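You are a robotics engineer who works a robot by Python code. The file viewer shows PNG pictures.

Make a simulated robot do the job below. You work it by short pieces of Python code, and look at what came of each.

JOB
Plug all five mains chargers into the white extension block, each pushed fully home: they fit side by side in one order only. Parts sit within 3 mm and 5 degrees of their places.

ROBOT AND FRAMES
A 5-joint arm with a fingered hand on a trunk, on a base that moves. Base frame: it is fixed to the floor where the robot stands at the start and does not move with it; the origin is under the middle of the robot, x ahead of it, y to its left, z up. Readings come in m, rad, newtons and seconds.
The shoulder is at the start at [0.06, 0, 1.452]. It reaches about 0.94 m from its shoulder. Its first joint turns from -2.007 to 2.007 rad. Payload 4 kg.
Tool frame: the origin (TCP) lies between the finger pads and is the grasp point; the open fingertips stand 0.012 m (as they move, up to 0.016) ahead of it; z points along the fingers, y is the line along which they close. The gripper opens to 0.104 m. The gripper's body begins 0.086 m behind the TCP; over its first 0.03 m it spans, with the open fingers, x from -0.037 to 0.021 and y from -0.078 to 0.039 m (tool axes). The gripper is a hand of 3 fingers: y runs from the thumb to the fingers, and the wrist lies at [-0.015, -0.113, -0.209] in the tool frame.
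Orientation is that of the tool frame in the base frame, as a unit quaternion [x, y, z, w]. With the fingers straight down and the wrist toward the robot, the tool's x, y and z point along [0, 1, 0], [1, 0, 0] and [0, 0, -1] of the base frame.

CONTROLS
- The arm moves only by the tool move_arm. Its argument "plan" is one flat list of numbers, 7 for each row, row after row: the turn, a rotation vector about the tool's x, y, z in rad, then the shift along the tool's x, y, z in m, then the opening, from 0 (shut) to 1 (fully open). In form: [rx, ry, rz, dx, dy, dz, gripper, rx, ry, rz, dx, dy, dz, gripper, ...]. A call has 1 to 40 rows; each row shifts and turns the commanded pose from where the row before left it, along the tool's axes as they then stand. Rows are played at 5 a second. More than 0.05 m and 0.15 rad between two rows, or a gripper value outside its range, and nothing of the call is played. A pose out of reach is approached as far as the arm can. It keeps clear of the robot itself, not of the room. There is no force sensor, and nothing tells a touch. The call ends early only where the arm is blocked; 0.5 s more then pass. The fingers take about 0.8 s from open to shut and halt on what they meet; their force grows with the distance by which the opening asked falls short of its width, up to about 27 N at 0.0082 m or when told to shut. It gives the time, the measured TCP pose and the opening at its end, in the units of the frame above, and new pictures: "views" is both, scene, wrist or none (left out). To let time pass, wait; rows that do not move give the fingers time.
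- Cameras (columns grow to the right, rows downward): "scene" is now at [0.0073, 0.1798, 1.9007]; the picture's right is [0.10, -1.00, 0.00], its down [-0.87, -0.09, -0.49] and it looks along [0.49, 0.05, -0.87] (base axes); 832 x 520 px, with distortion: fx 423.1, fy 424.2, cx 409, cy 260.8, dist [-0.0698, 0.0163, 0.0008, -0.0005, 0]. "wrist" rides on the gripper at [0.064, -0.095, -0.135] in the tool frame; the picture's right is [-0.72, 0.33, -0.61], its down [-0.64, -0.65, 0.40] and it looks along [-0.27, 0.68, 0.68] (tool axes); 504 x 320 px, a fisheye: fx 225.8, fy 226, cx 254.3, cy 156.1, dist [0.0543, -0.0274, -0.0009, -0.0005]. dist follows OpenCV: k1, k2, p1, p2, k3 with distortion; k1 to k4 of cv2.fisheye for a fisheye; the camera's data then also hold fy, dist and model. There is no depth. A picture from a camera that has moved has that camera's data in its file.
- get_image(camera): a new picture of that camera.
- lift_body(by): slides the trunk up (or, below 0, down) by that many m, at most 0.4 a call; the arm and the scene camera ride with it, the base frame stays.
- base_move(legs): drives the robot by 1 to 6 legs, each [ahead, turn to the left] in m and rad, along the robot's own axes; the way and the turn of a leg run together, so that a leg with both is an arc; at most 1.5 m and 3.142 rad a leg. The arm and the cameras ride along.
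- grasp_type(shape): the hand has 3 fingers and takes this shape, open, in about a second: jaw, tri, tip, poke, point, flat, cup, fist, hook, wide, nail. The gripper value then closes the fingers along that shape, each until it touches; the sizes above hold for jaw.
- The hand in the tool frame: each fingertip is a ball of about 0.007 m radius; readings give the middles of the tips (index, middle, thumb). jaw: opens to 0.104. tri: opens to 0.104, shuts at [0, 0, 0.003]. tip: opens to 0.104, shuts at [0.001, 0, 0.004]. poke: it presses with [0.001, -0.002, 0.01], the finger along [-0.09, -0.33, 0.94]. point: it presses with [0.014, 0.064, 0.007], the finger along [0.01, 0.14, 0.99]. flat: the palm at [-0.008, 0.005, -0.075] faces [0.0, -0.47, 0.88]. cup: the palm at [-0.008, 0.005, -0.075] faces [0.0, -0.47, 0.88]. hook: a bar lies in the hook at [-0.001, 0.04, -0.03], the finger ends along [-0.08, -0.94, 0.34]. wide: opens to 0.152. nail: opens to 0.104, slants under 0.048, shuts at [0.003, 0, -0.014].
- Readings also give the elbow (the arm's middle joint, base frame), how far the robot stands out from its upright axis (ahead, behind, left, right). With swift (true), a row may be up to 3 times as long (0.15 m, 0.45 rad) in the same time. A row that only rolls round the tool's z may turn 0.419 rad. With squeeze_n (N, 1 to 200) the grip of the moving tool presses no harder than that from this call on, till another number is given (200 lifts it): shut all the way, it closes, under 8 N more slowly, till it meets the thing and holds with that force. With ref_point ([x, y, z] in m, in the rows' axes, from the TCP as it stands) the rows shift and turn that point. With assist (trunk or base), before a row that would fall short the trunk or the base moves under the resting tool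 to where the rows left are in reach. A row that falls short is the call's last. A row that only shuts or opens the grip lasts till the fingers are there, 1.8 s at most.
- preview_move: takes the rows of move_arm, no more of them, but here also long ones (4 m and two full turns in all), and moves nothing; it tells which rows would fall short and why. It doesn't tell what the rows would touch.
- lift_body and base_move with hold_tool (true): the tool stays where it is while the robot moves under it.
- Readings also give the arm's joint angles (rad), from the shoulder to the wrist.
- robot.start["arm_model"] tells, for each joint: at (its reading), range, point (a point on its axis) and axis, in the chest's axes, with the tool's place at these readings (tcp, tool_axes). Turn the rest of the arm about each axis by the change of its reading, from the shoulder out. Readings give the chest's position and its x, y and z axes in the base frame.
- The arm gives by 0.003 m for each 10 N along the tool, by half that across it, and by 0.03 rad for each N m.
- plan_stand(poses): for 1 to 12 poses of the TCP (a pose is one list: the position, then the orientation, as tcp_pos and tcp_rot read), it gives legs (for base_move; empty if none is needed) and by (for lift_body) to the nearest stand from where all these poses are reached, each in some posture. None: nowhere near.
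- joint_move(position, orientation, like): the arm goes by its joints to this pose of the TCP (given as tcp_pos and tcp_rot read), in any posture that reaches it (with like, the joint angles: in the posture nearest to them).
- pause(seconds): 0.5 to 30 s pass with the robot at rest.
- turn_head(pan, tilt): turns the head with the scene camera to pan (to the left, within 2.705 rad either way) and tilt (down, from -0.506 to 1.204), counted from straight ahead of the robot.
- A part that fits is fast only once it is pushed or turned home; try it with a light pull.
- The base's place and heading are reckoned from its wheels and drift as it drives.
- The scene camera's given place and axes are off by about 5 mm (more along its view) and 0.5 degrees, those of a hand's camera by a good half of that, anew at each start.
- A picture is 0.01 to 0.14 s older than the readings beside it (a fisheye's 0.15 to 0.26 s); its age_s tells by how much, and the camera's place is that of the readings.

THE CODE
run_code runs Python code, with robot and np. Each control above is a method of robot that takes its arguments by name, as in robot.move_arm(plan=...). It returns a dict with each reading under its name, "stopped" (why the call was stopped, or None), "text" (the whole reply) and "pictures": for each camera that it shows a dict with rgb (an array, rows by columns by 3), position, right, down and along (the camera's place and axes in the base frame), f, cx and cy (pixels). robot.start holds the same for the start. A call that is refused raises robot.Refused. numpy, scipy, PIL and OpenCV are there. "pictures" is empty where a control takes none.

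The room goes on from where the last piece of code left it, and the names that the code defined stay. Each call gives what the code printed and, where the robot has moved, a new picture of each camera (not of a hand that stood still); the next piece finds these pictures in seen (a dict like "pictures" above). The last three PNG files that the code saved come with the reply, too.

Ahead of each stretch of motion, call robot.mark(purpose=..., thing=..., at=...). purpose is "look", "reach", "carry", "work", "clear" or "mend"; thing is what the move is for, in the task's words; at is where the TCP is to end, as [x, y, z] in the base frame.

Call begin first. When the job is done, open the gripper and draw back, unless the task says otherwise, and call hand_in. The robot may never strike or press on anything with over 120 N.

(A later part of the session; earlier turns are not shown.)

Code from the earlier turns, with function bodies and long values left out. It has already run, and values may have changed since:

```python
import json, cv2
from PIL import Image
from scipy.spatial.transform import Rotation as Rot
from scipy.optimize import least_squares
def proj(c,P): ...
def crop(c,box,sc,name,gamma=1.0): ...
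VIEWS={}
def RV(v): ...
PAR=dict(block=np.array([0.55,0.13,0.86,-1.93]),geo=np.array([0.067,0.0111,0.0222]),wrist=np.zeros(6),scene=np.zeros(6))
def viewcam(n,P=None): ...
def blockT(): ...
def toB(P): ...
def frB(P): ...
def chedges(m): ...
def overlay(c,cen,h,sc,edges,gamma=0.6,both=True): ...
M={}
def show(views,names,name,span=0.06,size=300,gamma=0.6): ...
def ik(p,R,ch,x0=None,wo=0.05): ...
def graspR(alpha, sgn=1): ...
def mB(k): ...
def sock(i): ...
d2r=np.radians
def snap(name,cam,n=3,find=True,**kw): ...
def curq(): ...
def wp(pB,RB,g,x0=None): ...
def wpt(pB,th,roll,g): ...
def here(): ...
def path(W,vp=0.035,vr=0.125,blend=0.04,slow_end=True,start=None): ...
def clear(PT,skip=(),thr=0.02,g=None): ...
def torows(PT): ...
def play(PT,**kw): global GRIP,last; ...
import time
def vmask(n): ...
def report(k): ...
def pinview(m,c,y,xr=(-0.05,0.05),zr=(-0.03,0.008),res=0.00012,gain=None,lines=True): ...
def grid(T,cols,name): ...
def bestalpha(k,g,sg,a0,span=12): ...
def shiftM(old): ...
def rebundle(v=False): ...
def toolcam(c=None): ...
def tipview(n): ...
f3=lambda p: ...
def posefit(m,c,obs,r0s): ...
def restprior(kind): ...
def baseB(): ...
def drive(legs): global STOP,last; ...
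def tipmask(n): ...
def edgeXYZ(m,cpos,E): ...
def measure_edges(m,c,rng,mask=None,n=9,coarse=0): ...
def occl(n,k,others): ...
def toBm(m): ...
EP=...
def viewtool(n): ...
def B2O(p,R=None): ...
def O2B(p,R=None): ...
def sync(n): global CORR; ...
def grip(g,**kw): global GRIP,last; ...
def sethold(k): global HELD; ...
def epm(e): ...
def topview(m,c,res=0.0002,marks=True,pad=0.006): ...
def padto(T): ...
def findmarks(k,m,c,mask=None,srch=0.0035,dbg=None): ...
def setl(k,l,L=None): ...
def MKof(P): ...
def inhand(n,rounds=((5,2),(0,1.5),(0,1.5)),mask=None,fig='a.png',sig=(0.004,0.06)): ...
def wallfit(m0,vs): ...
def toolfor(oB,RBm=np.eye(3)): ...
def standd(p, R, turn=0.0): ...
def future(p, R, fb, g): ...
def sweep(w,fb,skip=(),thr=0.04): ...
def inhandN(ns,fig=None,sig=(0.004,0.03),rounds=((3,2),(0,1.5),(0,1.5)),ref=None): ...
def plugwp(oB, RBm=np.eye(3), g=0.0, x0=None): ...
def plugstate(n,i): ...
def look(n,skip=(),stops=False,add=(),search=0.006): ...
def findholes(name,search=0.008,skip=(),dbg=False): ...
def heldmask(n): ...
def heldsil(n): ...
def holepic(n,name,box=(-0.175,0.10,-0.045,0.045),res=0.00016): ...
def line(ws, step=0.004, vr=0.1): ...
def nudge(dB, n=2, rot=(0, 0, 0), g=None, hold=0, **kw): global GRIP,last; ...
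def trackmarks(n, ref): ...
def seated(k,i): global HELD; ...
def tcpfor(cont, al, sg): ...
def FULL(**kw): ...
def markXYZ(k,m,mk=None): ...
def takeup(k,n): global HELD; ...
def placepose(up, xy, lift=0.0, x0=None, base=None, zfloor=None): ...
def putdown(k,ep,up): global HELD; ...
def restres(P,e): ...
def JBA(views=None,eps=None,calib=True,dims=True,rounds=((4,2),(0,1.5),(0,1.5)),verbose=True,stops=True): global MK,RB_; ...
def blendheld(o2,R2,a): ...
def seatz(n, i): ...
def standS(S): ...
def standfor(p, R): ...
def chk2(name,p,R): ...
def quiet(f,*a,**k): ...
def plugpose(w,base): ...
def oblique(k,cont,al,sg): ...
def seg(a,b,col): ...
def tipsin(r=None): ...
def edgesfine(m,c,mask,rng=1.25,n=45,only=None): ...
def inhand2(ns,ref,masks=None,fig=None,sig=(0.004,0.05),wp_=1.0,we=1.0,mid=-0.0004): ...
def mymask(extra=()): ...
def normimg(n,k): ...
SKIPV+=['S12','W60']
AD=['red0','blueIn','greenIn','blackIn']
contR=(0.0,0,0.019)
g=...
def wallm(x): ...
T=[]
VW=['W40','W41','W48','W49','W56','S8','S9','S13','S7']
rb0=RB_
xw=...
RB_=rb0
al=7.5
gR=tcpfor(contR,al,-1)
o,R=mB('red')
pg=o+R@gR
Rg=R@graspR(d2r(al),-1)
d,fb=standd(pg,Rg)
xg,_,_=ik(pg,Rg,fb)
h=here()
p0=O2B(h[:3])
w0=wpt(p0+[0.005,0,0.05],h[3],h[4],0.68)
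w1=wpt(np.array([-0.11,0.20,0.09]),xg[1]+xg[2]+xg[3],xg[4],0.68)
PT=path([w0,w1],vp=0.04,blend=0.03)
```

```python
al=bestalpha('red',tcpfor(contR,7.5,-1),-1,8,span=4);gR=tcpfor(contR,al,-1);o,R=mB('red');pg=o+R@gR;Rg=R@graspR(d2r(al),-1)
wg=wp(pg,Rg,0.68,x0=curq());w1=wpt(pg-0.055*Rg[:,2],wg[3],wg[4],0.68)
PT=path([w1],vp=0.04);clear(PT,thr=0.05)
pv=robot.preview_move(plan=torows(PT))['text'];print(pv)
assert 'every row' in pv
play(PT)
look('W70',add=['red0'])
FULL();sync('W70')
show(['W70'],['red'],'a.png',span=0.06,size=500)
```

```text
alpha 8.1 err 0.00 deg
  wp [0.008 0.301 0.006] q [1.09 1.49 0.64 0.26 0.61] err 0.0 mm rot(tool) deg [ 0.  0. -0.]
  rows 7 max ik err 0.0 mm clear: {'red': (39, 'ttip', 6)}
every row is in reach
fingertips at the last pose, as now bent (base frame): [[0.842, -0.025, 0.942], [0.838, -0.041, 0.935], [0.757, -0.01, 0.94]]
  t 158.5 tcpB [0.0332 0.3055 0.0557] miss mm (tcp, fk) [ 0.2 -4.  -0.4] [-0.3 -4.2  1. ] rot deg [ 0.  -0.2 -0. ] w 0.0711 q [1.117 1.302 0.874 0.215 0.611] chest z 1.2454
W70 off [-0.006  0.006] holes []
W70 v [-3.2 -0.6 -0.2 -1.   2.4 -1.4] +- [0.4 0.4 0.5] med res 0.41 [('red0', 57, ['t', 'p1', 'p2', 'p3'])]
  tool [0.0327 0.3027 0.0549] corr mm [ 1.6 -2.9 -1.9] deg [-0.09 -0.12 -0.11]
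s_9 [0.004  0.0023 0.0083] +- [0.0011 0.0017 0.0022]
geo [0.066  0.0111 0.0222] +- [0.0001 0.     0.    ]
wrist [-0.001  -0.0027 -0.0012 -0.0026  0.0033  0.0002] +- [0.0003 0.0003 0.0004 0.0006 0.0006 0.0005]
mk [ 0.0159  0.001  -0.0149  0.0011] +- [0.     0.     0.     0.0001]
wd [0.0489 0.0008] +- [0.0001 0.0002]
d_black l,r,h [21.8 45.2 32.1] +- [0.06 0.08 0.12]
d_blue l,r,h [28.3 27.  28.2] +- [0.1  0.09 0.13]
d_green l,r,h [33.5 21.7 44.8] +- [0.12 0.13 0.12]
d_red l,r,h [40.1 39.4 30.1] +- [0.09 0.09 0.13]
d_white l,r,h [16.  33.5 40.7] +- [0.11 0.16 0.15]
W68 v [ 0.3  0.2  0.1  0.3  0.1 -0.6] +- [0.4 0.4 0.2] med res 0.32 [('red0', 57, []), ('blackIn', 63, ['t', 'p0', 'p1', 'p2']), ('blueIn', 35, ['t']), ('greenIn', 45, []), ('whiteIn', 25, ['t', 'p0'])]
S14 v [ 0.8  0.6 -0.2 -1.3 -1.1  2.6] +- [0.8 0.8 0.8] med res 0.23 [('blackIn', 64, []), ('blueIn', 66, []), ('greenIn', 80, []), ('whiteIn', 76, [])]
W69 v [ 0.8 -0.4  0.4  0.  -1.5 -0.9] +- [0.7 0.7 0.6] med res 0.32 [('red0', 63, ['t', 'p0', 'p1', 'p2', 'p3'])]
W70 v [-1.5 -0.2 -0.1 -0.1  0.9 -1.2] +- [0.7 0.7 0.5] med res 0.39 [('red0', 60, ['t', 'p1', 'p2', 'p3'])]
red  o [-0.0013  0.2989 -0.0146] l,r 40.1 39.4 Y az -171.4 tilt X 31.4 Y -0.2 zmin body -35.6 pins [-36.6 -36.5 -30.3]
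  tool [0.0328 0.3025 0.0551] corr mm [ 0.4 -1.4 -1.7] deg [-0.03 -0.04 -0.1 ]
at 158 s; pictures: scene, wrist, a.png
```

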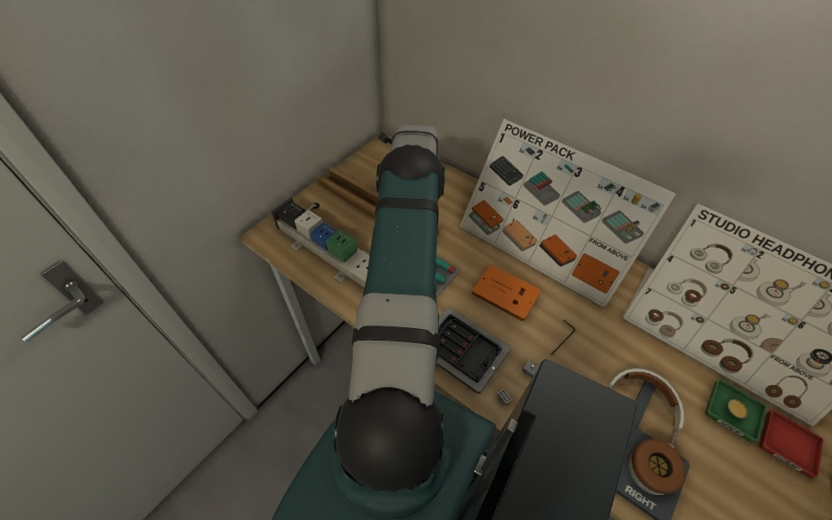

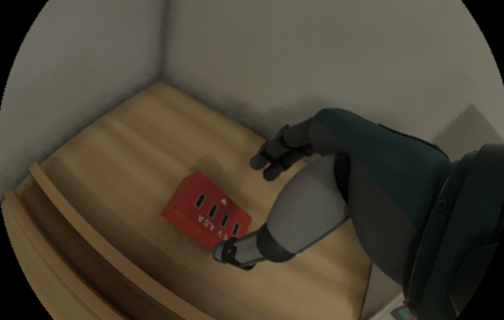

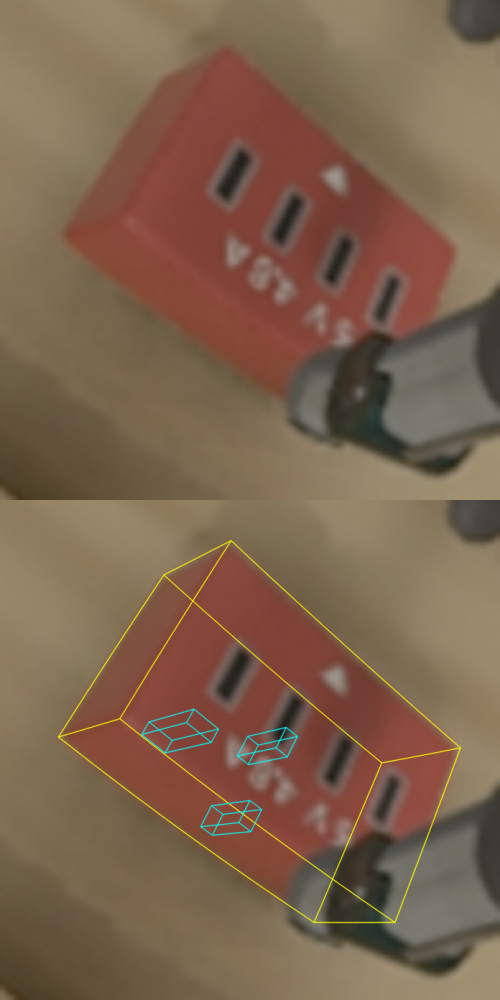

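```python
al=bestalpha('red',tcpfor(contR,8,-1),-1,8,span=4);gR=tcpfor(contR,al,-1);o,R=mB('red');pg=o+R@gR;Rg=R@graspR(d2r(al),-1)
wg=wp(pg,Rg,0.68,x0=curq())
PT=path([wg],vp=0.018);clear(PT,thr=0.03)
play(PT)
look('W71',add=['red0'])
pt,Rt=viewtool('W71');o,R=mB('red');print('tcp in charger',R.T@(pt-o),'want',gR,'rot',np.degrees(Rot.from_matrix((R@graspR(d2r(al),-1)).T@Rt).as_rotvec()))
show(['W71'],['red'],'a.png',span=0.06,size=500)
print({e:EP[e]['x'].round(4) for e in EP if e[-2:]=='In'})
```

```text
alpha 8.6 err 0.01 deg
  wp [0.008 0.301 0.006] q [1.09 1.51 0.6  0.29 0.61] err 0.0 mm rot(tool) deg [ 0.  0. -0.]
  rows 5 max ik err 0.0 mm clear: {'table': (24, 'ftip', 4), 'red': (10, 'ttip', 4)}
  t 159.8 tcpB [0.0059 0.2992 0.0047] miss mm (tcp, fk) [-1.1  2.7 -0.8] [0.2 1.6 1.9] rot deg [-0.1  0.4  0.2] w 0.0711 q [1.089 1.506 0.602 0.283 0.616] chest z 1.2454
W71 off [-0.006  0.006] holes []
W71 v [ 1.   0.9 -0.6  0.5 -1.7  1.3] +- [0.3 0.3 0.4] med res 0.36 [('red0', 42, ['t', 'p2', 'p3'])]
  tool [0.0035 0.3016 0.0065] corr mm [-2.6 -0.7 -2.6] deg [0.05 0.03 0.05]
tcp in charger [ 0.0066 -0.0021  0.0207] want [ 0.0023 -0.001   0.0222] rot [-0.1575  0.4322  0.0123]
{'blackIn': array([-0.1335, -0.0003,  0.0009,  0.0028,  0.0336,  0.0103]), 'blueIn': array([-0.0002, -0.0001,  0.0003, -0.0035,  0.0019, -0.0129]), 'greenIn': array([ 0.0652, -0.0002, -0.    , -0.002 ,  0.0113,  0.0007]), 'whiteIn': array([-0.0677,  0.0002, -0.0005,  0.0016,  0.0295,  0.0112])}
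at 160 s; pictures: scene, wrist, a.png
```

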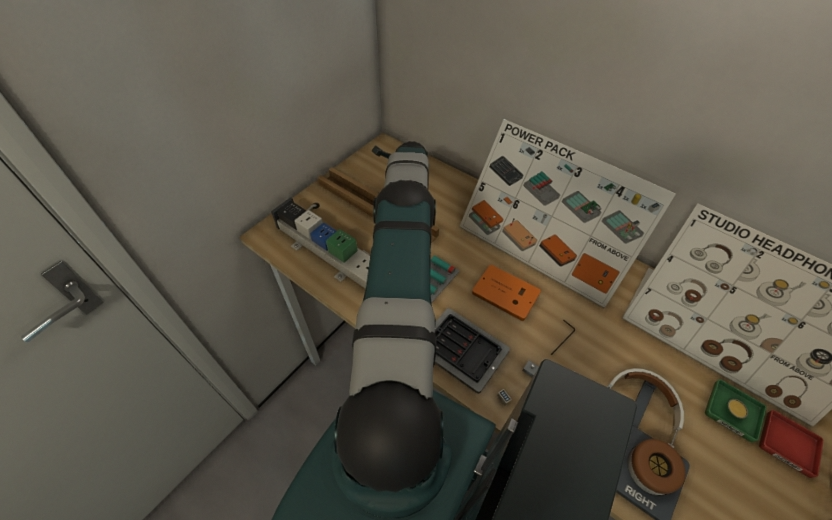

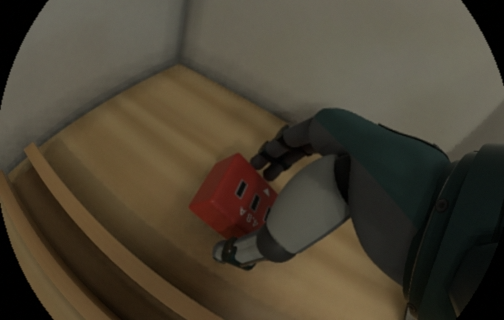

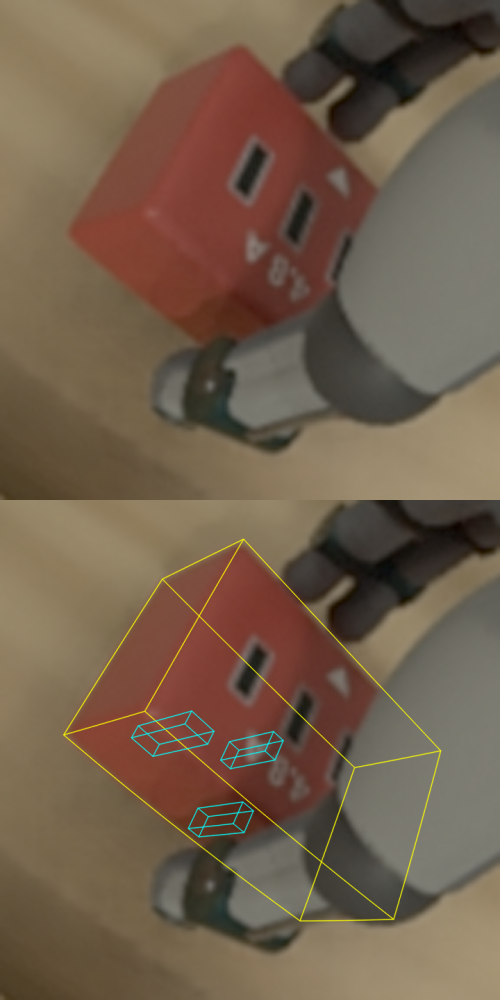

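```python
nudge(R@np.array([-0.0045,0.0009,0.0008]),n=1)
look('W72',add=['red0'])
pt,Rt=viewtool('W72');o,R=mB('red');print('tcp in charger',R.T@(pt-o),'want',gR,'rot',np.degrees(Rot.from_matrix((R@graspR(d2r(al),-1)).T@Rt).as_rotvec()))
assert np.linalg.norm(R.T@(pt-o)-gR)<0.003
REF=takeup('red','W72')
time.sleep(0.35);snap('W73','wrist',4,find=False);VIEWS['W73']['mask']=heldsil('W73')
inhand2(['W73'],REF,None,'b.png',wp_=1,we=1);tipsin()
p,R=toolfor(sock(5));d,fb=standd(p,R)
```

```text
moved fk mm [ 4.5 -0.5 -2.5] tcp [0.0077 0.2994 0.0029] w 0.0711 None
W72 off [-0.006  0.006] holes []
W72 v [ 1.3  1.9 -0.1  1.  -2.1  1.7] +- [0.3 0.3 0.4] med res 0.33 [('red0', 46, ['t', 'p2', 'p3'])]
  tool [0.0064 0.3016 0.0053] corr mm [-4.2 -0.2 -1.3] deg [0.09 0.08 0.04]
tcp in charger [ 0.0035 -0.0016  0.0212] want [ 0.0023 -0.001   0.0222] rot [-0.2492  0.3739  0.1373]
  grip 0.0448 [[0.0055, 0.027, 0.0039], [-0.0108, 0.0278, 0.0045], [-0.0003, -0.0329, 0.0027]] None
code110:7: RuntimeWarning: divide by zero encountered in divide
  return cv2.GaussianBlur(g/bg-1,(0,0),2.4)
  vs ref: tips mm [0.78 0.9  0.46] deg [-0.02  0.12  0.04] sd [0.09 0.1  0.09] [0.09 0.08 0.06] rms 0.31 0.41 156
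  tips in plug mm [[7.5, -29.5, 16.2], [-8.8, -30.3, 17.9], [2.0, 30.4, 17.9]]
  drive 0.460 -> base [ 0.1124 -0.393 ] q [1.9  1.   1.6  1.21 2.91] err 0.0 mm 0.00 deg
at 162 s; pictures: scene, wrist, b.png
```

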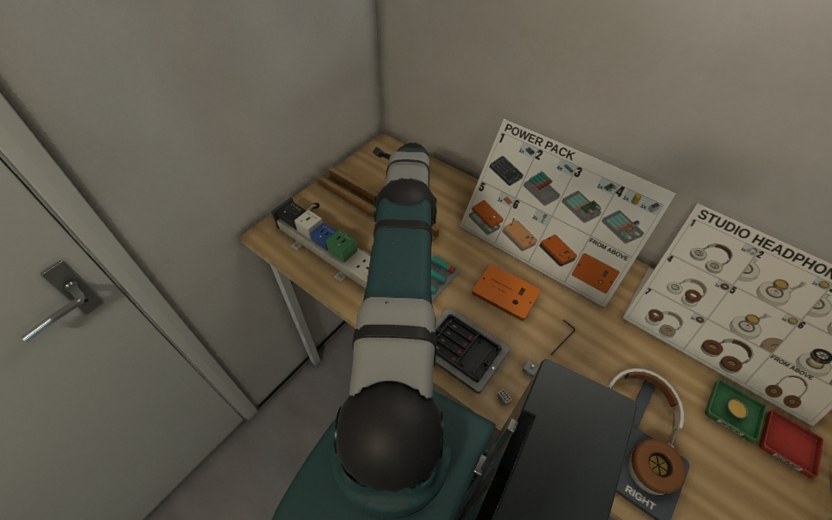

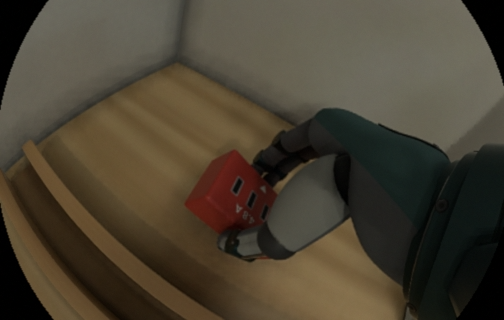

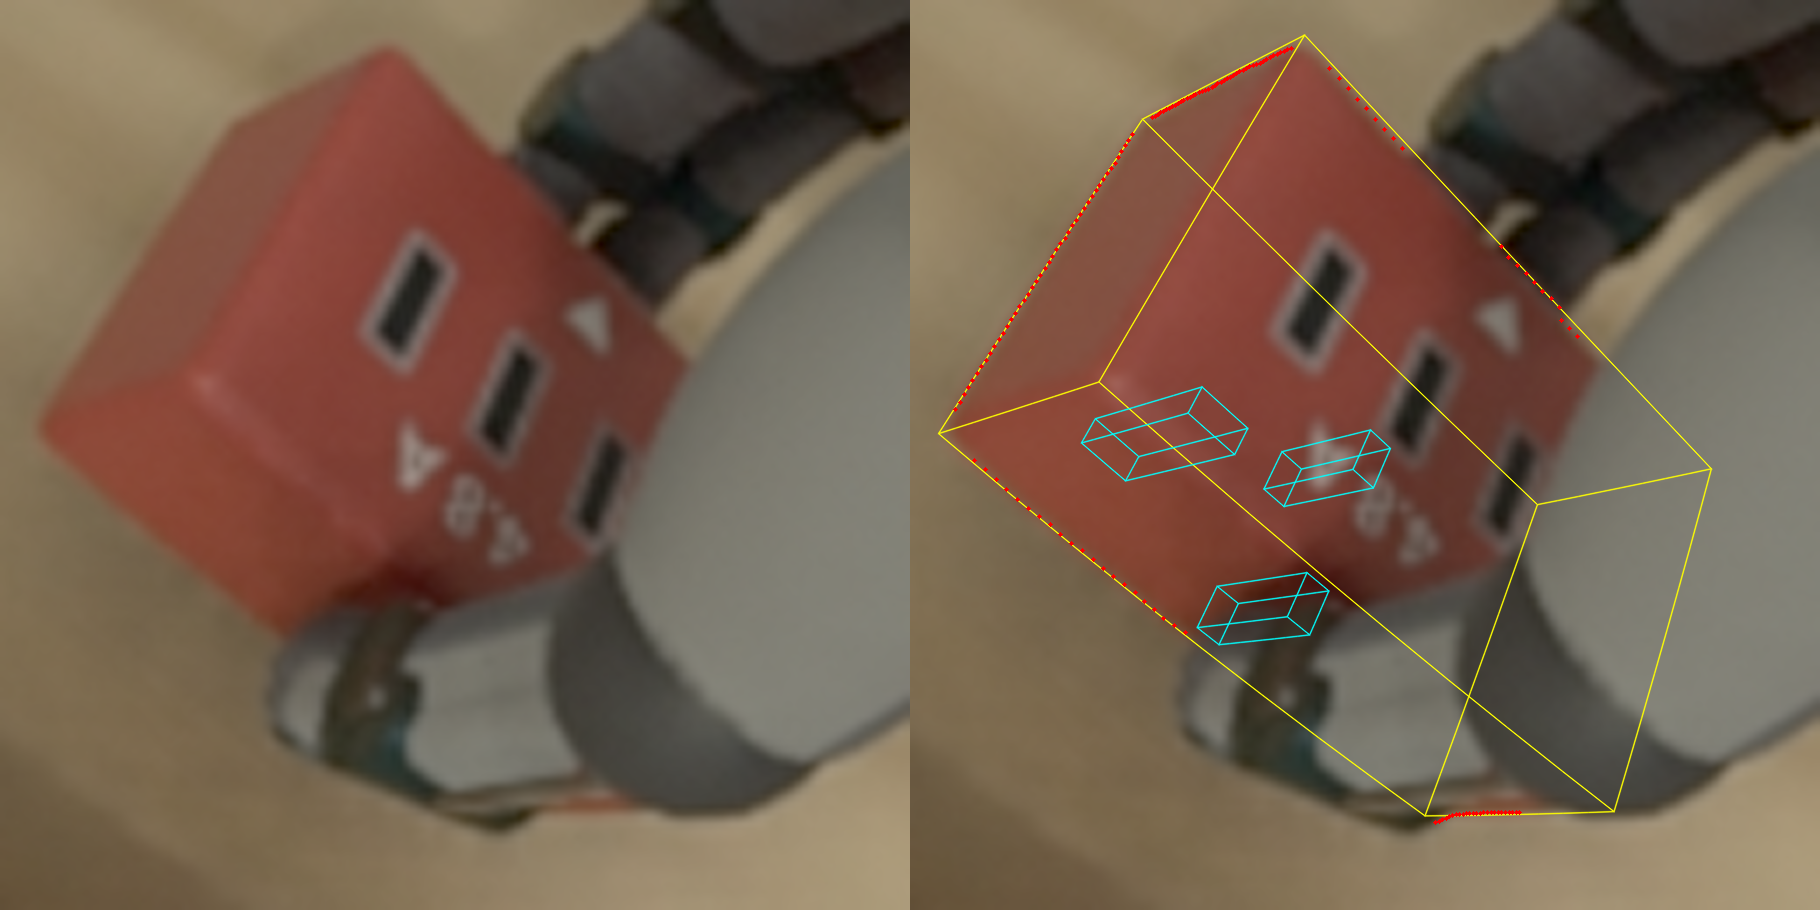

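```python
_vc0=viewcam;_me0=measure_edges
def viewcam(n,P=None):
    c=_vc0(n) if P is None else _vc0(n,P);c['name']=n;return c
SEAT={'black':(1,'W20'),'blue':(3,'W36'),'green':(4,'W53'),'white':(2,'W65')}
def boxes(n):
    L=list(VIEWS);B=[(np.array([0.1738,-0.0345,-0.035]),np.array([0.183,0.0345,0.0295])),(np.array([-0.1655,-0.0345,-0.035]),np.array([-0.1563,0.0345,0.0295]))]
    for k,(i,v) in SEAT.items():
        if L.index(n)>=L.index(v): m=M[k];B.append((sock(i)+[-m['l'],-m['w']/2,0],sock(i)+[m['r'],m['w']/2,m['h']]))
    return B
def occluded(P,cpos,B,cen,pad):
    o,R=blockT();Pb=(P-o)@R;cb=R.T@(cpos-o);ce=R.T@(cen-o);out=np.zeros(len(P),bool);D=Pb-cb
    for lo,hi in B:
        if (ce>lo).all() and (ce<hi).all(): continue
        t0=(lo-pad-cb)/D;t1=(hi+pad-cb)/D;tn=np.minimum(t0,t1).max(1);tf=np.maximum(t0,t1).min(1);out|=(tn<tf)&(tn<1)&(tf>0)
    return out
def measure_edges(m,c,rng,mask=None,n=9,coarse=0):
    ob=_me0(m,c,rng,mask,n,coarse)
    if 'name' not in c or len(ob[0])==0: return ob
    P,_=edgeXYZ(m,c['position'],ob[0]);px=np.linalg.norm(m['o']-c['position'])/c['f']
    ok=~occluded(P,c['position'],boxes(c['name']),m['o']+m['R']@[(m['r']-m['l'])/2,0,m['h']/2],min(1.5*px,0.003));return tuple(a[ok] for a in ob)
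for k,(i,v) in SEAT.items(): EP[k+'In']['x']=np.r_[sock(i),0,0,0.]
M['green']['l'],M['green']['r']=0.035,0.0216;M['black']['l'],M['black']['r']=0.0223,0.0454
import warnings;warnings.filterwarnings('ignore')
FULL()
for k,(i,v) in SEAT.items(): x=EP[k+'In']['x'];print(k,((x[:3]-sock(i))*1000).round(2),np.degrees(x[3:]).round(2),EP[k+'In']['v'])
```

```text
s_9 [0.0045 0.0019 0.0098] +- [0.0009 0.0017 0.0022]
geo [0.066  0.0111 0.0222] +- [0.0001 0.     0.    ]
wrist [-0.0009 -0.0026 -0.0011 -0.0025  0.0033  0.0002] +- [0.0003 0.0003 0.0004 0.0006 0.0006 0.0005]
mk [ 0.0159  0.001  -0.0149  0.0011] +- [0.     0.     0.     0.0001]
wd [0.0489 0.0009] +- [0.0001 0.0002]
d_black l,r,h [21.8 45.2 32.1] +- [0.06 0.08 0.12]
d_blue l,r,h [28.3 27.  28.2] +- [0.1  0.09 0.13]
d_green l,r,h [33.8 21.6 44.8] +- [0.12 0.12 0.12]
d_red l,r,h [40.1 39.4 30.1] +- [0.09 0.08 0.12]
d_white l,r,h [16.1 33.4 40.8] +- [0.11 0.16 0.15]
W70 v [-2.  -0.9 -0.1 -0.6  1.5 -1.6] +- [0.6 0.5 0.5] med res 0.35 [('red0', 60, ['t', 'p1', 'p2', 'p3'])]
W71 v [ 0.4  0.2 -0.5  0.2 -1.1  0.6] +- [0.5 0.5 0.4] med res 0.32 [('red0', 43, ['t', 'p2', 'p3'])]
W72 v [ 0.8  1.2 -0.   0.7 -1.5  1. ] +- [0.5 0.5 0.4] med res 0.25 [('red0', 45, ['t', 'p2', 'p3'])]
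W73 v [0. 0. 0. 0. 0. 0.] +- [0.9 0.9 0.9] med res None []
black [-1.44 -0.37  0.93] [0.14 1.97 0.6 ] ['W24', 'W25', 'W29', 'S5', 'S6', 'W30', 'W31', 'W32', 'W33', 'W34', 'W35', 'W36', 'W43', 'S9', 'W48', 'S10', 'W49', 'W50', 'W51', 'W52', 'W53', 'W54', 'W55', 'S11', 'W56', 'W57', 'S12', 'W60', 'W61', 'W62', 'W63', 'W64', 'W65', 'W66', 'W67', 'W68', 'S14']
blue [-0.2  -0.13  0.28] [-0.22  0.14 -0.79] ['W40', 'W43', 'S8', 'S9', 'W48', 'W49', 'W50', 'W51', 'W52', 'W53', 'W54', 'W55', 'S11', 'W56', 'W57', 'W60', 'W61', 'W62', 'W63', 'W64', 'W65', 'W66', 'W67', 'W68', 'S14']
green [-0.83 -0.11 -0.12] [-0.13  0.82  0.1 ] ['W55', 'W56', 'W57', 'W60', 'S12', 'W61', 'S13', 'W62', 'W63', 'W64', 'W65', 'W66', 'W67', 'W68', 'S14']
white [-1.51  0.14 -0.36] [0.11 1.56 0.54] ['W68', 'S14']
at 162 s; pictures: none, as the robot has not moved
```

```python
def facepic(n,k,i,side=-1,res=0.00012,pad=0.012,gamma=0.5):
    m=M[k];xs=np.arange(-m['l']-pad,m['r']+pad,res);zs=np.arange(m['h']+0.008,-0.014,-res);X,Z=np.meshgrid(xs,zs);c=viewcam(n)
    P=np.stack([X.ravel(),np.full(X.size,side*m['w']/2),Z.ravel()],1)+sock(i);o,R=blockT();uv=proj(c,P@R.T+o).reshape(X.shape+(2,)).astype(np.float32)
    im=(np.clip(cv2.remap(c['rgb'].astype(np.float32),uv[...,0],uv[...,1],cv2.INTER_CUBIC)/255,0,1)**gamma*255).astype(np.uint8).copy()
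    f=lambda x,z:(int((x-xs[0])/res),int((zs[0]-z)/res))
    for x in np.linspace(-m['l'],m['r'],4):
        for z in(0,m['h']): cv2.drawMarker(im,f(x,z),(255,255,0),cv2.MARKER_CROSS,14,1)
    return im
A=[facepic(n,'black',1) for n in('W24','W35','W55','W62','W68','S14')]
Image.fromarray(np.vstack([np.hstack(A[i:i+2]) for i in(0,2,4)])).save('a.png')
crop(VIEWS['W68']['c'],(110,115,300,280),7,'b.png',0.55)
```

```text
at 162 s; pictures: a.png, b.png
```

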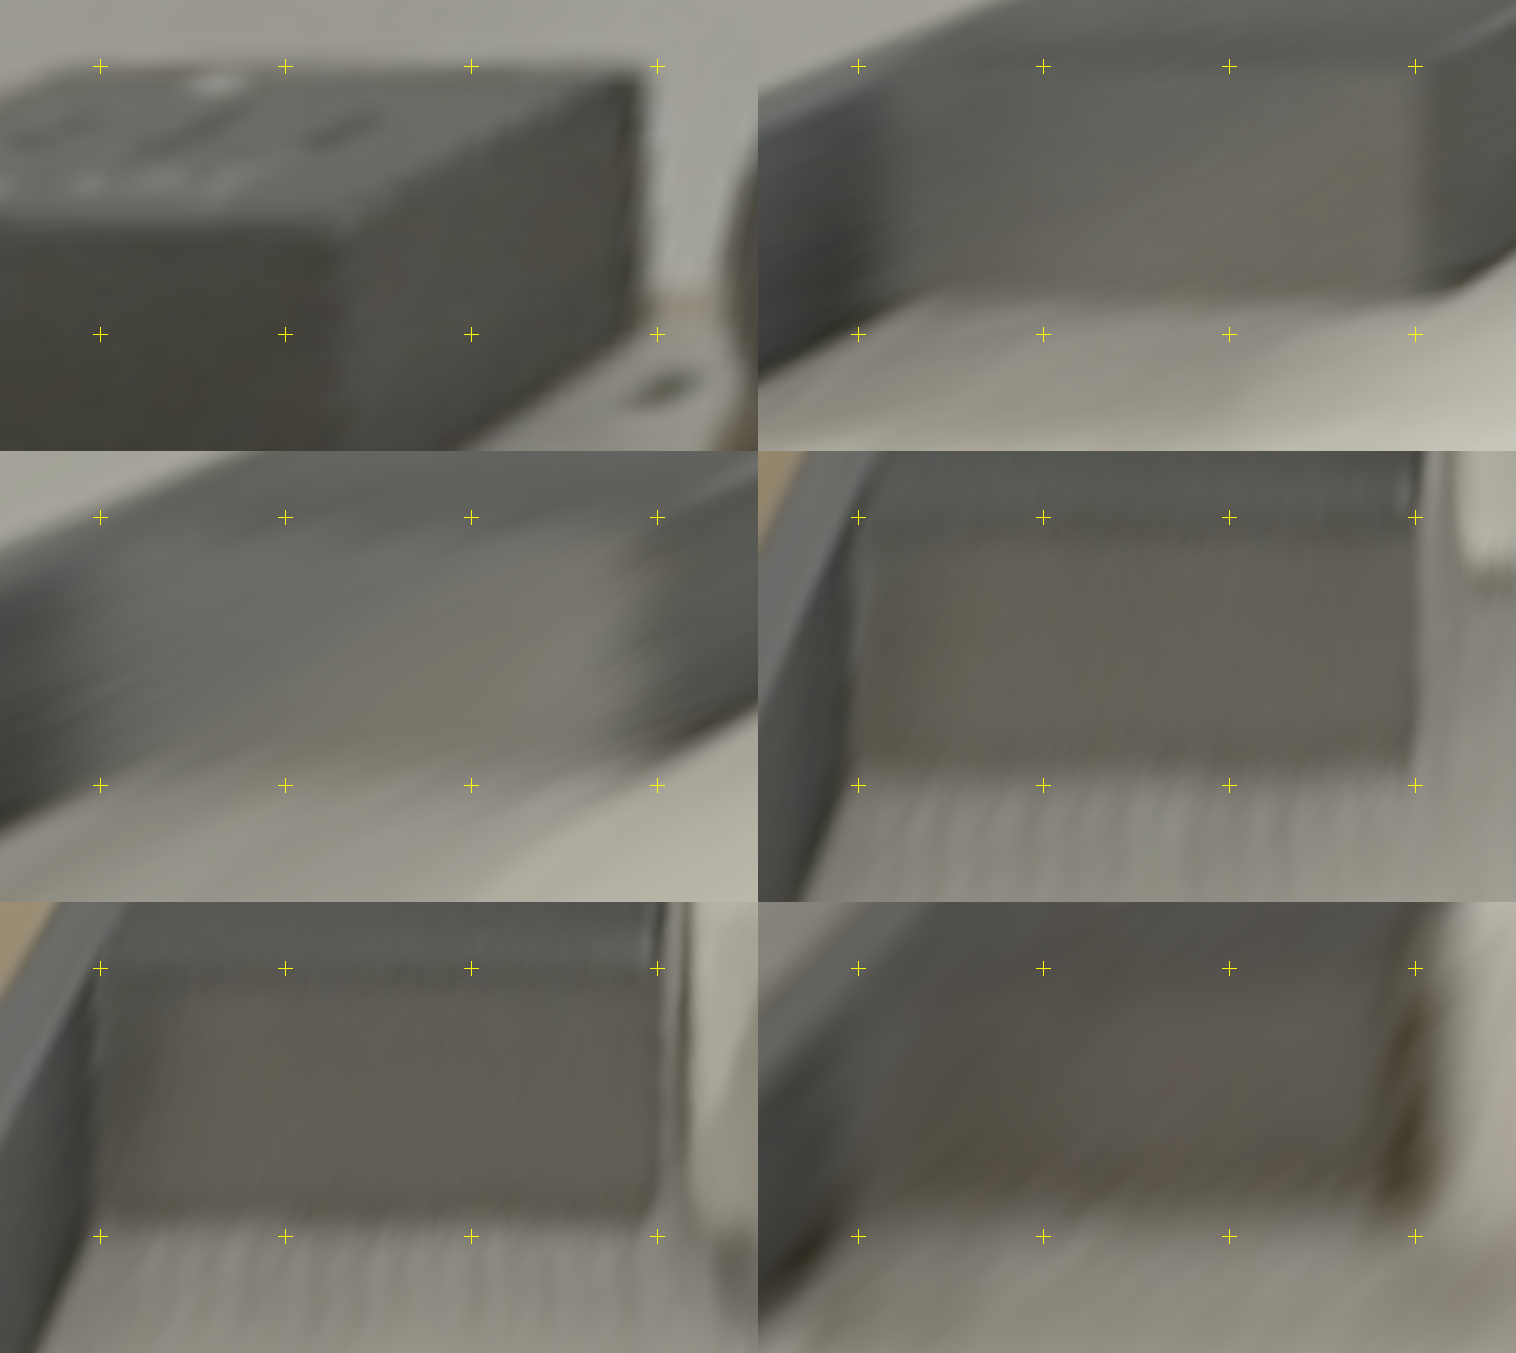

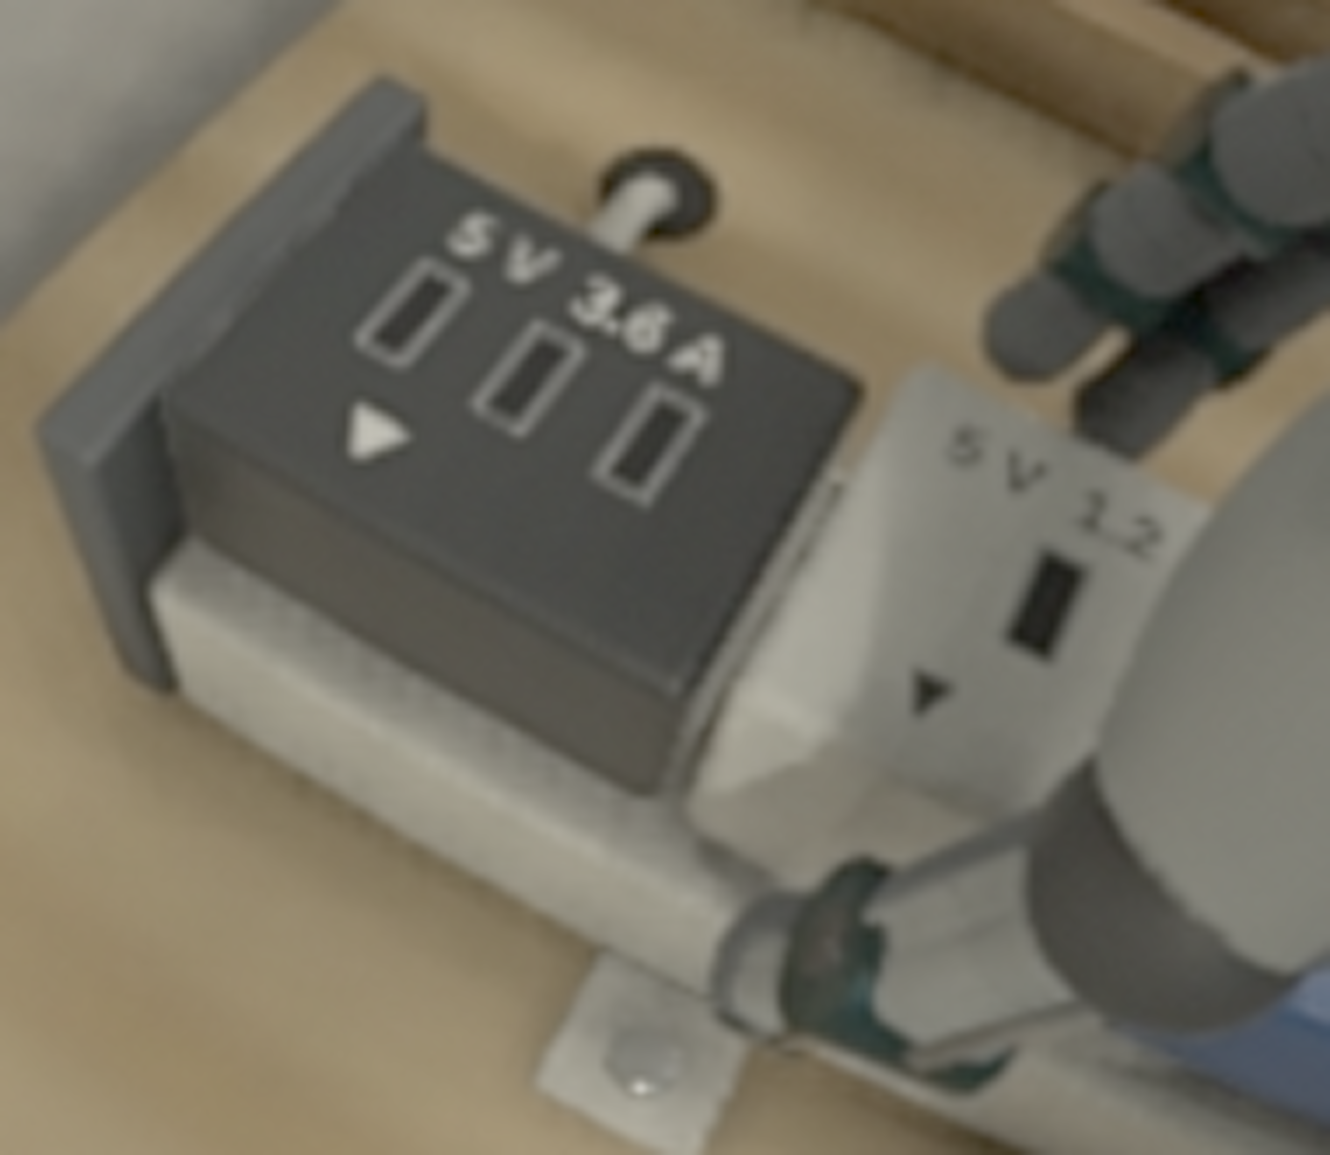

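```python
_rr0=restres
def restres(P,e):
    if e[-2:]=='In':
        i={'black':1,'white':2,'blue':3,'green':4,'red':5}[EP[e]['k']];x=P['e_'+e];return np.r_[(x[:3]-sock(i))/0.0001,x[3:]/0.002]
    return _rr0(P,e)
for k,(i,v) in SEAT.items(): EP[k+'In']['x']=np.r_[sock(i),0,0,0.]
for k,v in dict(black=(22.25,45.35,32.6),blue=(28.4,27.35,28.6),green=(35.0,21.65,45.0),white=(16.1,33.4,41.0)).items(): M[k]['l'],M[k]['r'],M[k]['h']=np.array(v)/1000
PAR['wd']=np.array([0.049,0.0014])
SKIPV=list(set(SKIPV)|{'W31','W32','W33','W35','W36','W50','W51','W52','W53','W54','W63','W64','W65','W66','W67'})
findholes('W59',search=0.004)
for e in('greenIn','blueIn','red0'): EP[e]['v'].append('W59')
FULL();
for k,(i,v) in SEAT.items(): x=EP[k+'In']['x'];print(k,((x[:3]-sock(i))*1000).round(2),np.degrees(x[3:]).round(2))
pt,Rt=viewtool('W72');x=EP['red0']['x'];REF=dict(n='W72',o=Rt.T@(x[:3]-pt),R=Rt.T@RV(x[3:]));sync('W72')
inhand2(['W73'],REF,None,None,mid=0.0004);tipsin()
p,R=toolfor(sock(5));d,fb=standd(p,R)
w1=future(p+[0,0,0.085],R,fb,0)
h=here();w0=wpt(O2B(h[:3])+[0.01,0,0.08],h[3],h[4],0)
PT=path([w0,w1],vp=0.038,vr=0.135,blend=0.05);clear(PT,thr=0.06);sweep(w1,fb,thr=0.06)
for s_ in PT[::2]: print(O2B(s_['p']).round(3), s_['x'].round(2), 'tool z',O2B(s_['p'],s_['R'])[1][:,2].round(2))
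print(robot.preview_move(plan=torows(PT))['text'])
```

```text
W59 off [-0.002  0.   ] holes [3, 4, 12, 13, 14]
s_9 [0.0033 0.0024 0.0095] +- [0.0009 0.0016 0.0022]
geo [0.0658 0.0111 0.0221] +- [0.0001 0.     0.    ]
wrist [-0.0005 -0.0027 -0.001  -0.0027  0.0036  0.0001] +- [0.0003 0.0003 0.0004 0.0006 0.0006 0.0005]
mk [ 0.0159  0.0009 -0.0149  0.001 ] +- [0.     0.     0.     0.0001]
wd [0.0488 0.0013] +- [0.0001 0.0002]
d_black l,r,h [22.3 45.  32.7] +- [0.08 0.08 0.12]
d_blue l,r,h [28.2 27.1 28.6] +- [0.1  0.09 0.12]
d_green l,r,h [34.4 21.5 44.8] +- [0.1 0.1 0.1]
d_red l,r,h [40.  39.2 30.3] +- [0.08 0.08 0.13]
d_white l,r,h [16.3 33.2 40.8] +- [0.09 0.13 0.13]
W70 v [-2.1 -0.9 -0.2 -0.7  2.  -1.7] +- [0.6 0.5 0.5] med res 0.29 [('red0', 60, ['t', 'p1', 'p2', 'p3'])]
W71 v [ 0.3  0.  -0.5 -0.1 -0.7  0.5] +- [0.5 0.5 0.4] med res 0.29 [('red0', 43, ['t', 'p2', 'p3'])]
W72 v [ 0.6  1.   0.   0.3 -1.2  0.8] +- [0.5 0.5 0.4] med res 0.23 [('red0', 46, ['t', 'p2', 'p3'])]
W73 v [0. 0. 0. 0. 0. 0.] +- [0.9 0.9 0.9] med res None []
black [-0.28 -0.22  0.22] [ 0.14  0.4  -0.04]
blue [-0.12 -0.02  0.05] [-0.06  0.   -0.24]
green [-0.07 -0.02 -0.06] [-0.02  0.01 -0.03]
white [-0.12 -0.03 -0.02] [ 0.04 -0.   -0.03]
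  tool [0.006  0.3007 0.0045] corr mm [-2.7 -0.8 -1.1] deg [ 0.1   0.05 -0.  ]
  vs ref: tips mm [0.77 0.77 0.4 ] deg [-0.11  0.09  0.08] sd [0.09 0.1  0.09] [0.09 0.08 0.06] rms 0.31 0.38 158
  tips in plug mm [[7.4, -29.8, 15.4], [-8.8, -30.6, 17.1], [1.9, 30.1, 17.3]]
  drive 0.459 -> base [ 0.1119 -0.3933] q [1.9  1.   1.6  1.21 2.91] err 0.0 mm 0.00 deg
  future q [1.9  0.8  1.66 1.34 2.91] now at [0.5859 0.0634 0.1038]
  rows 29 max ik err 0.0 mm clear: {'table': (16, 'pin', 0), 'rail2': (49, 'ttip', 0)}
  rows 30 max ik err 0.0 mm clear: {'endR': (31, 'pin', 27), 'green': (39, 'pin', 29)}
[0.008 0.301 0.023] [1.1  1.43 0.7  0.26 0.61] tool z [-0.39 -0.05 -0.92]
[0.032 0.294 0.085] [1.12 1.22 0.94 0.27 0.68] tool z [-0.41 -0.08 -0.91]
[0.081 0.274 0.087] [1.16 1.09 1.15 0.31 0.88] tool z [-0.46 -0.14 -0.88]
[0.129 0.254 0.088] [1.2  1.   1.3  0.37 1.07] tool z [-0.51 -0.17 -0.84]
[0.176 0.234 0.09 ] [1.25 0.92 1.43 0.44 1.26] tool z [-0.56 -0.16 -0.81]
[0.223 0.215 0.091] [1.3  0.86 1.53 0.52 1.45] tool z [-0.59 -0.13 -0.79]
[0.268 0.196 0.093] [1.36 0.81 1.61 0.6  1.63] tool z [-0.61 -0.08 -0.79]
[0.313 0.177 0.095] [1.42 0.77 1.67 0.69 1.81] tool z [-0.6  -0.02 -0.8 ]
[0.357 0.159 0.096] [1.48 0.74 1.72 0.78 1.99] tool z [-0.57  0.03 -0.82]
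[0.4   0.141 0.098] [1.54 0.72 1.75 0.88 2.16] tool z [-0.52  0.08 -0.85]
[0.443 0.123 0.099] [1.62 0.72 1.76 0.97 2.33] tool z [-0.45  0.11 -0.89]
[0.484 0.106 0.1  ] [1.69 0.72 1.75 1.07 2.5 ] tool z [-0.36  0.12 -0.92]
[0.526 0.088 0.102] [1.77 0.75 1.73 1.18 2.67] tool z [-0.27  0.09 -0.96]
[0.567 0.071 0.103] [1.86 0.78 1.69 1.28 2.83] tool z [-0.18  0.04 -0.98]
[0.586 0.063 0.104] [1.9  0.8  1.66 1.34 2.91] tool z [-0.14  0.   -0.99]
every row is in reach
fingertips at the last pose, as now bent (base frame): [[0.348, -0.453, 0.987], [0.353, -0.437, 0.989], [0.406, -0.47, 0.988]]
at 162 s; pictures: scene, wrist
```

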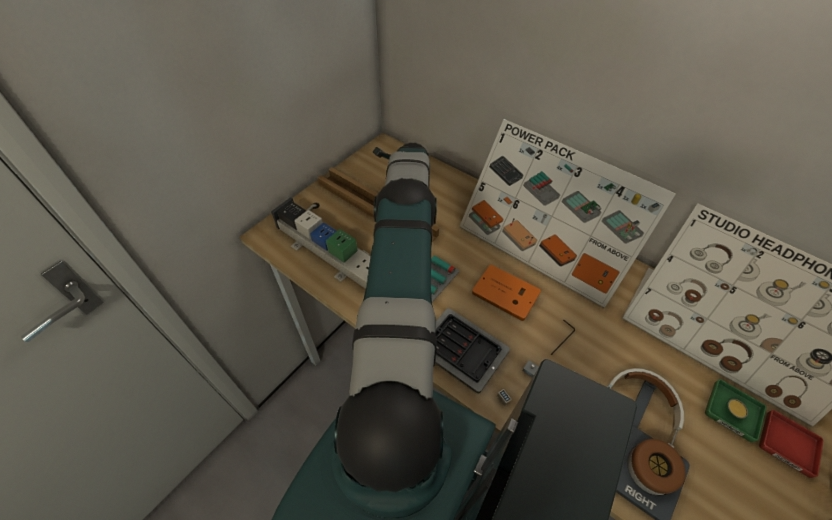

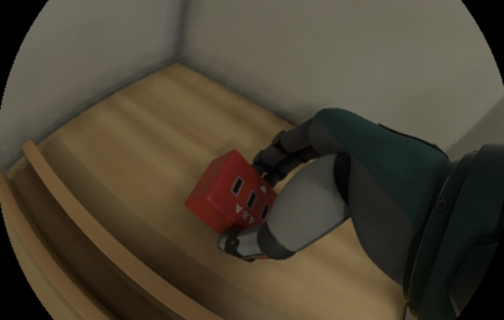

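```python
robot.mark(purpose="carry",thing="red charger",at=[float(x) for x in B2O(p)])
play(PT)
time.sleep(0.35);snap('W74','wrist',4,find=False);VIEWS['W74']['mask']=heldsil('W74')
inhand2(['W74'],REF,None,'b.png',mid=0.0004);tipsin()
p,R=toolfor(sock(5));d,fb=standd(p,R);sweep(here(),fb,thr=0.05)
```

```text
t 168.3 tcpB [0.586  0.0661 0.1029] miss mm (tcp, fk) [ 2.5 -1.  -0.9] [ 4.3 -2.8 -0.2] rot deg [ 0.3 -0.  -0.1] w 0.0385 q [1.902 0.813 1.642 1.342 2.909] chest z 1.2454
  vs ref: tips mm [ 0.97 -0.45  0.37] deg [-0.08 -0.32 -0.56] sd [0.1  0.12 0.1 ] [0.1  0.09 0.07] rms 0.39 0.32 133
  tips in plug mm [[7.8, -28.5, 15.4], [-9.2, -28.1, 17.3], [2.0, 29.2, 16.8]]
  drive 0.458 -> base [ 0.1132 -0.3933] q [1.9  1.   1.59 1.21 2.9 ] err 0.0 mm 0.00 deg
  rows 30 max ik err 0.0 mm clear: {'endR': (31, 'pin', 27), 'green': (40, 'body', 29)}
at 168 s; pictures: scene, wrist, b.png
```

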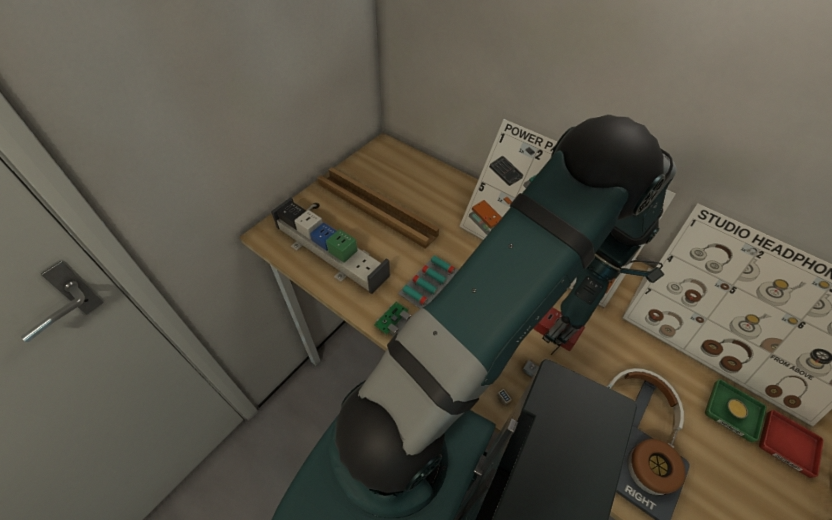

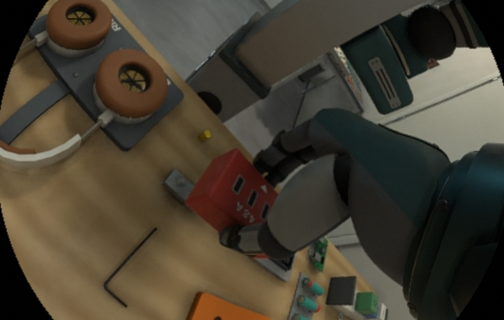

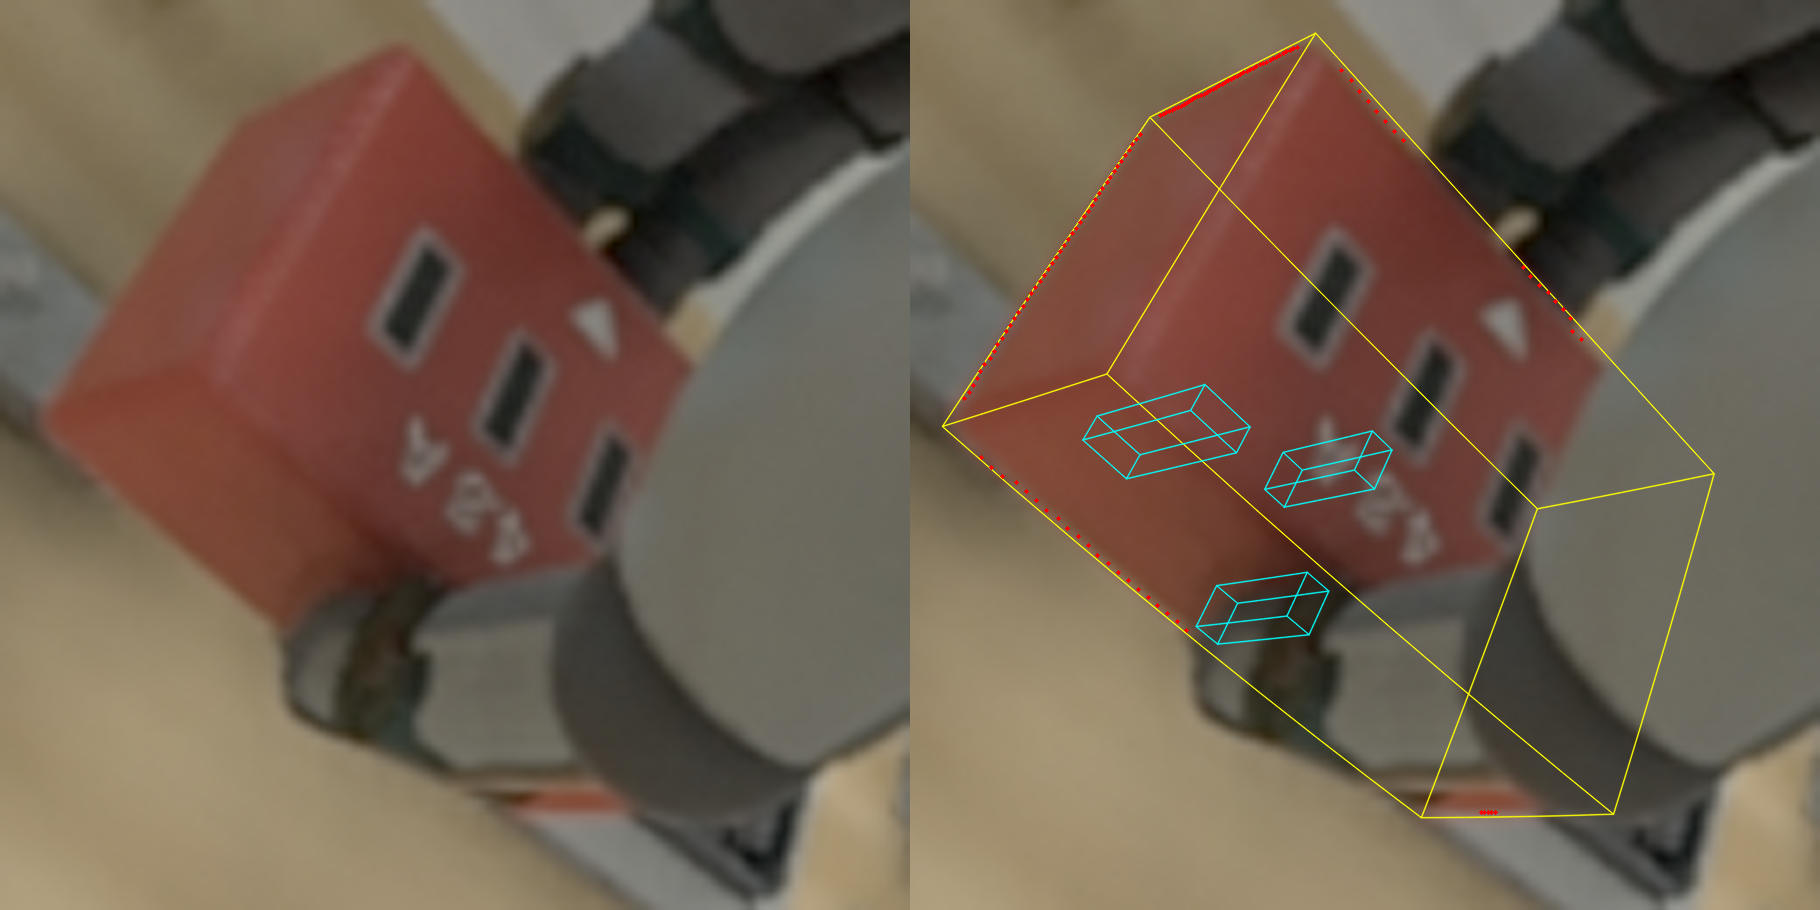

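```python
snap('S15','scene',4)
for e in('blackIn','whiteIn','blueIn','greenIn'): EP[e]['v'].append('S15')
JBA(views=['S15'],eps=[],calib=False,dims=False,stops=False,verbose=False)
drive([[float(d),0.0]])
CORR=(np.zeros(3),np.eye(3))
time.sleep(0.5);snap('S16','scene',4,search=0.012)
AD=['blueIn','greenIn','whiteIn','blackIn']
look('W75',stops=True,search=0.012,add=AD)
JBA(views=['S16','W75'],eps=[],calib=False,dims=False,stops=True);sync('W75');baseB()
inhand2(['W75'],REF,None,None,mid=0.0004);plugstate('W75',5)
show(['W75'],['green','blue','white','black'],'a.png',span=0.05,size=400)
crop(VIEWS['S16']['c'],(490,280,640,390),7,'b.png',0.7)
```

```text
S15 off [ 0.0015 -0.001 ] holes [12, 13, 14]
stopped None [0.1234, 0.1615, 1.348]
base [ 0.1048 -0.3939] heading 98.7 shoulder [ 0.0455 -0.403 ]
S16 off [-0.006  -0.0005] holes [12, 13, 14]
W75 off [-0.0025  0.001 ] holes [12, 14]
s_10 [ 0.0029 -0.0001  0.0126] +- [0.001  0.0015 0.0022]
W75 v [ 0.  -0.  -0.8 -4.2  1.3  0. ] +- [0.9 0.9 0.4] med res 0.42 [('blackIn', 28, []), ('blueIn', 37, ['p0', 'p1']), ('greenIn', 47, []), ('whiteIn', 57, [])]
  tool [0.129  0.0014 0.1027] corr mm [-0.  -0.8 -2.5] deg [-0.01 -0.15 -0.01]
s_10 [ 0.0026 -0.0009  0.0127] +- [0.0009 0.0014 0.0021]
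S16 v [-0.2 -0.7  0.  -2.8  0.9 -1.8] +- [0.8 0.8 0.9] med res 0.14 []
W75 v [ 0.2  0.7 -0.9 -3.8  1.2 -0.3] +- [0.8 0.8 0.4] med res 0.43 [('blackIn', 28, []), ('blueIn', 37, ['p0', 'p1']), ('greenIn', 47, []), ('whiteIn', 57, [])]
  tool [0.129  0.0014 0.1027] corr mm [-0.8 -0.8 -2.6] deg [-0.01 -0.13 -0.03]
base [ 0.1099 -0.394 ] heading 98.9 shoulder [ 0.0506 -0.4033]
  vs ref: tips mm [ 1.3  -0.49  0.25] deg [-0.08 -0.9   0.14] sd [0.09 0.12 0.1 ] [0.1  0.09 0.08] rms 0.37 0.34 133
  plug o-sock mm [-4.8   2.97 82.56] tips xy mm [-4.47  3.03] rot deg [ 0.2  -1.08  0.67]
at 171 s; pictures: scene, wrist, a.png, b.png
```

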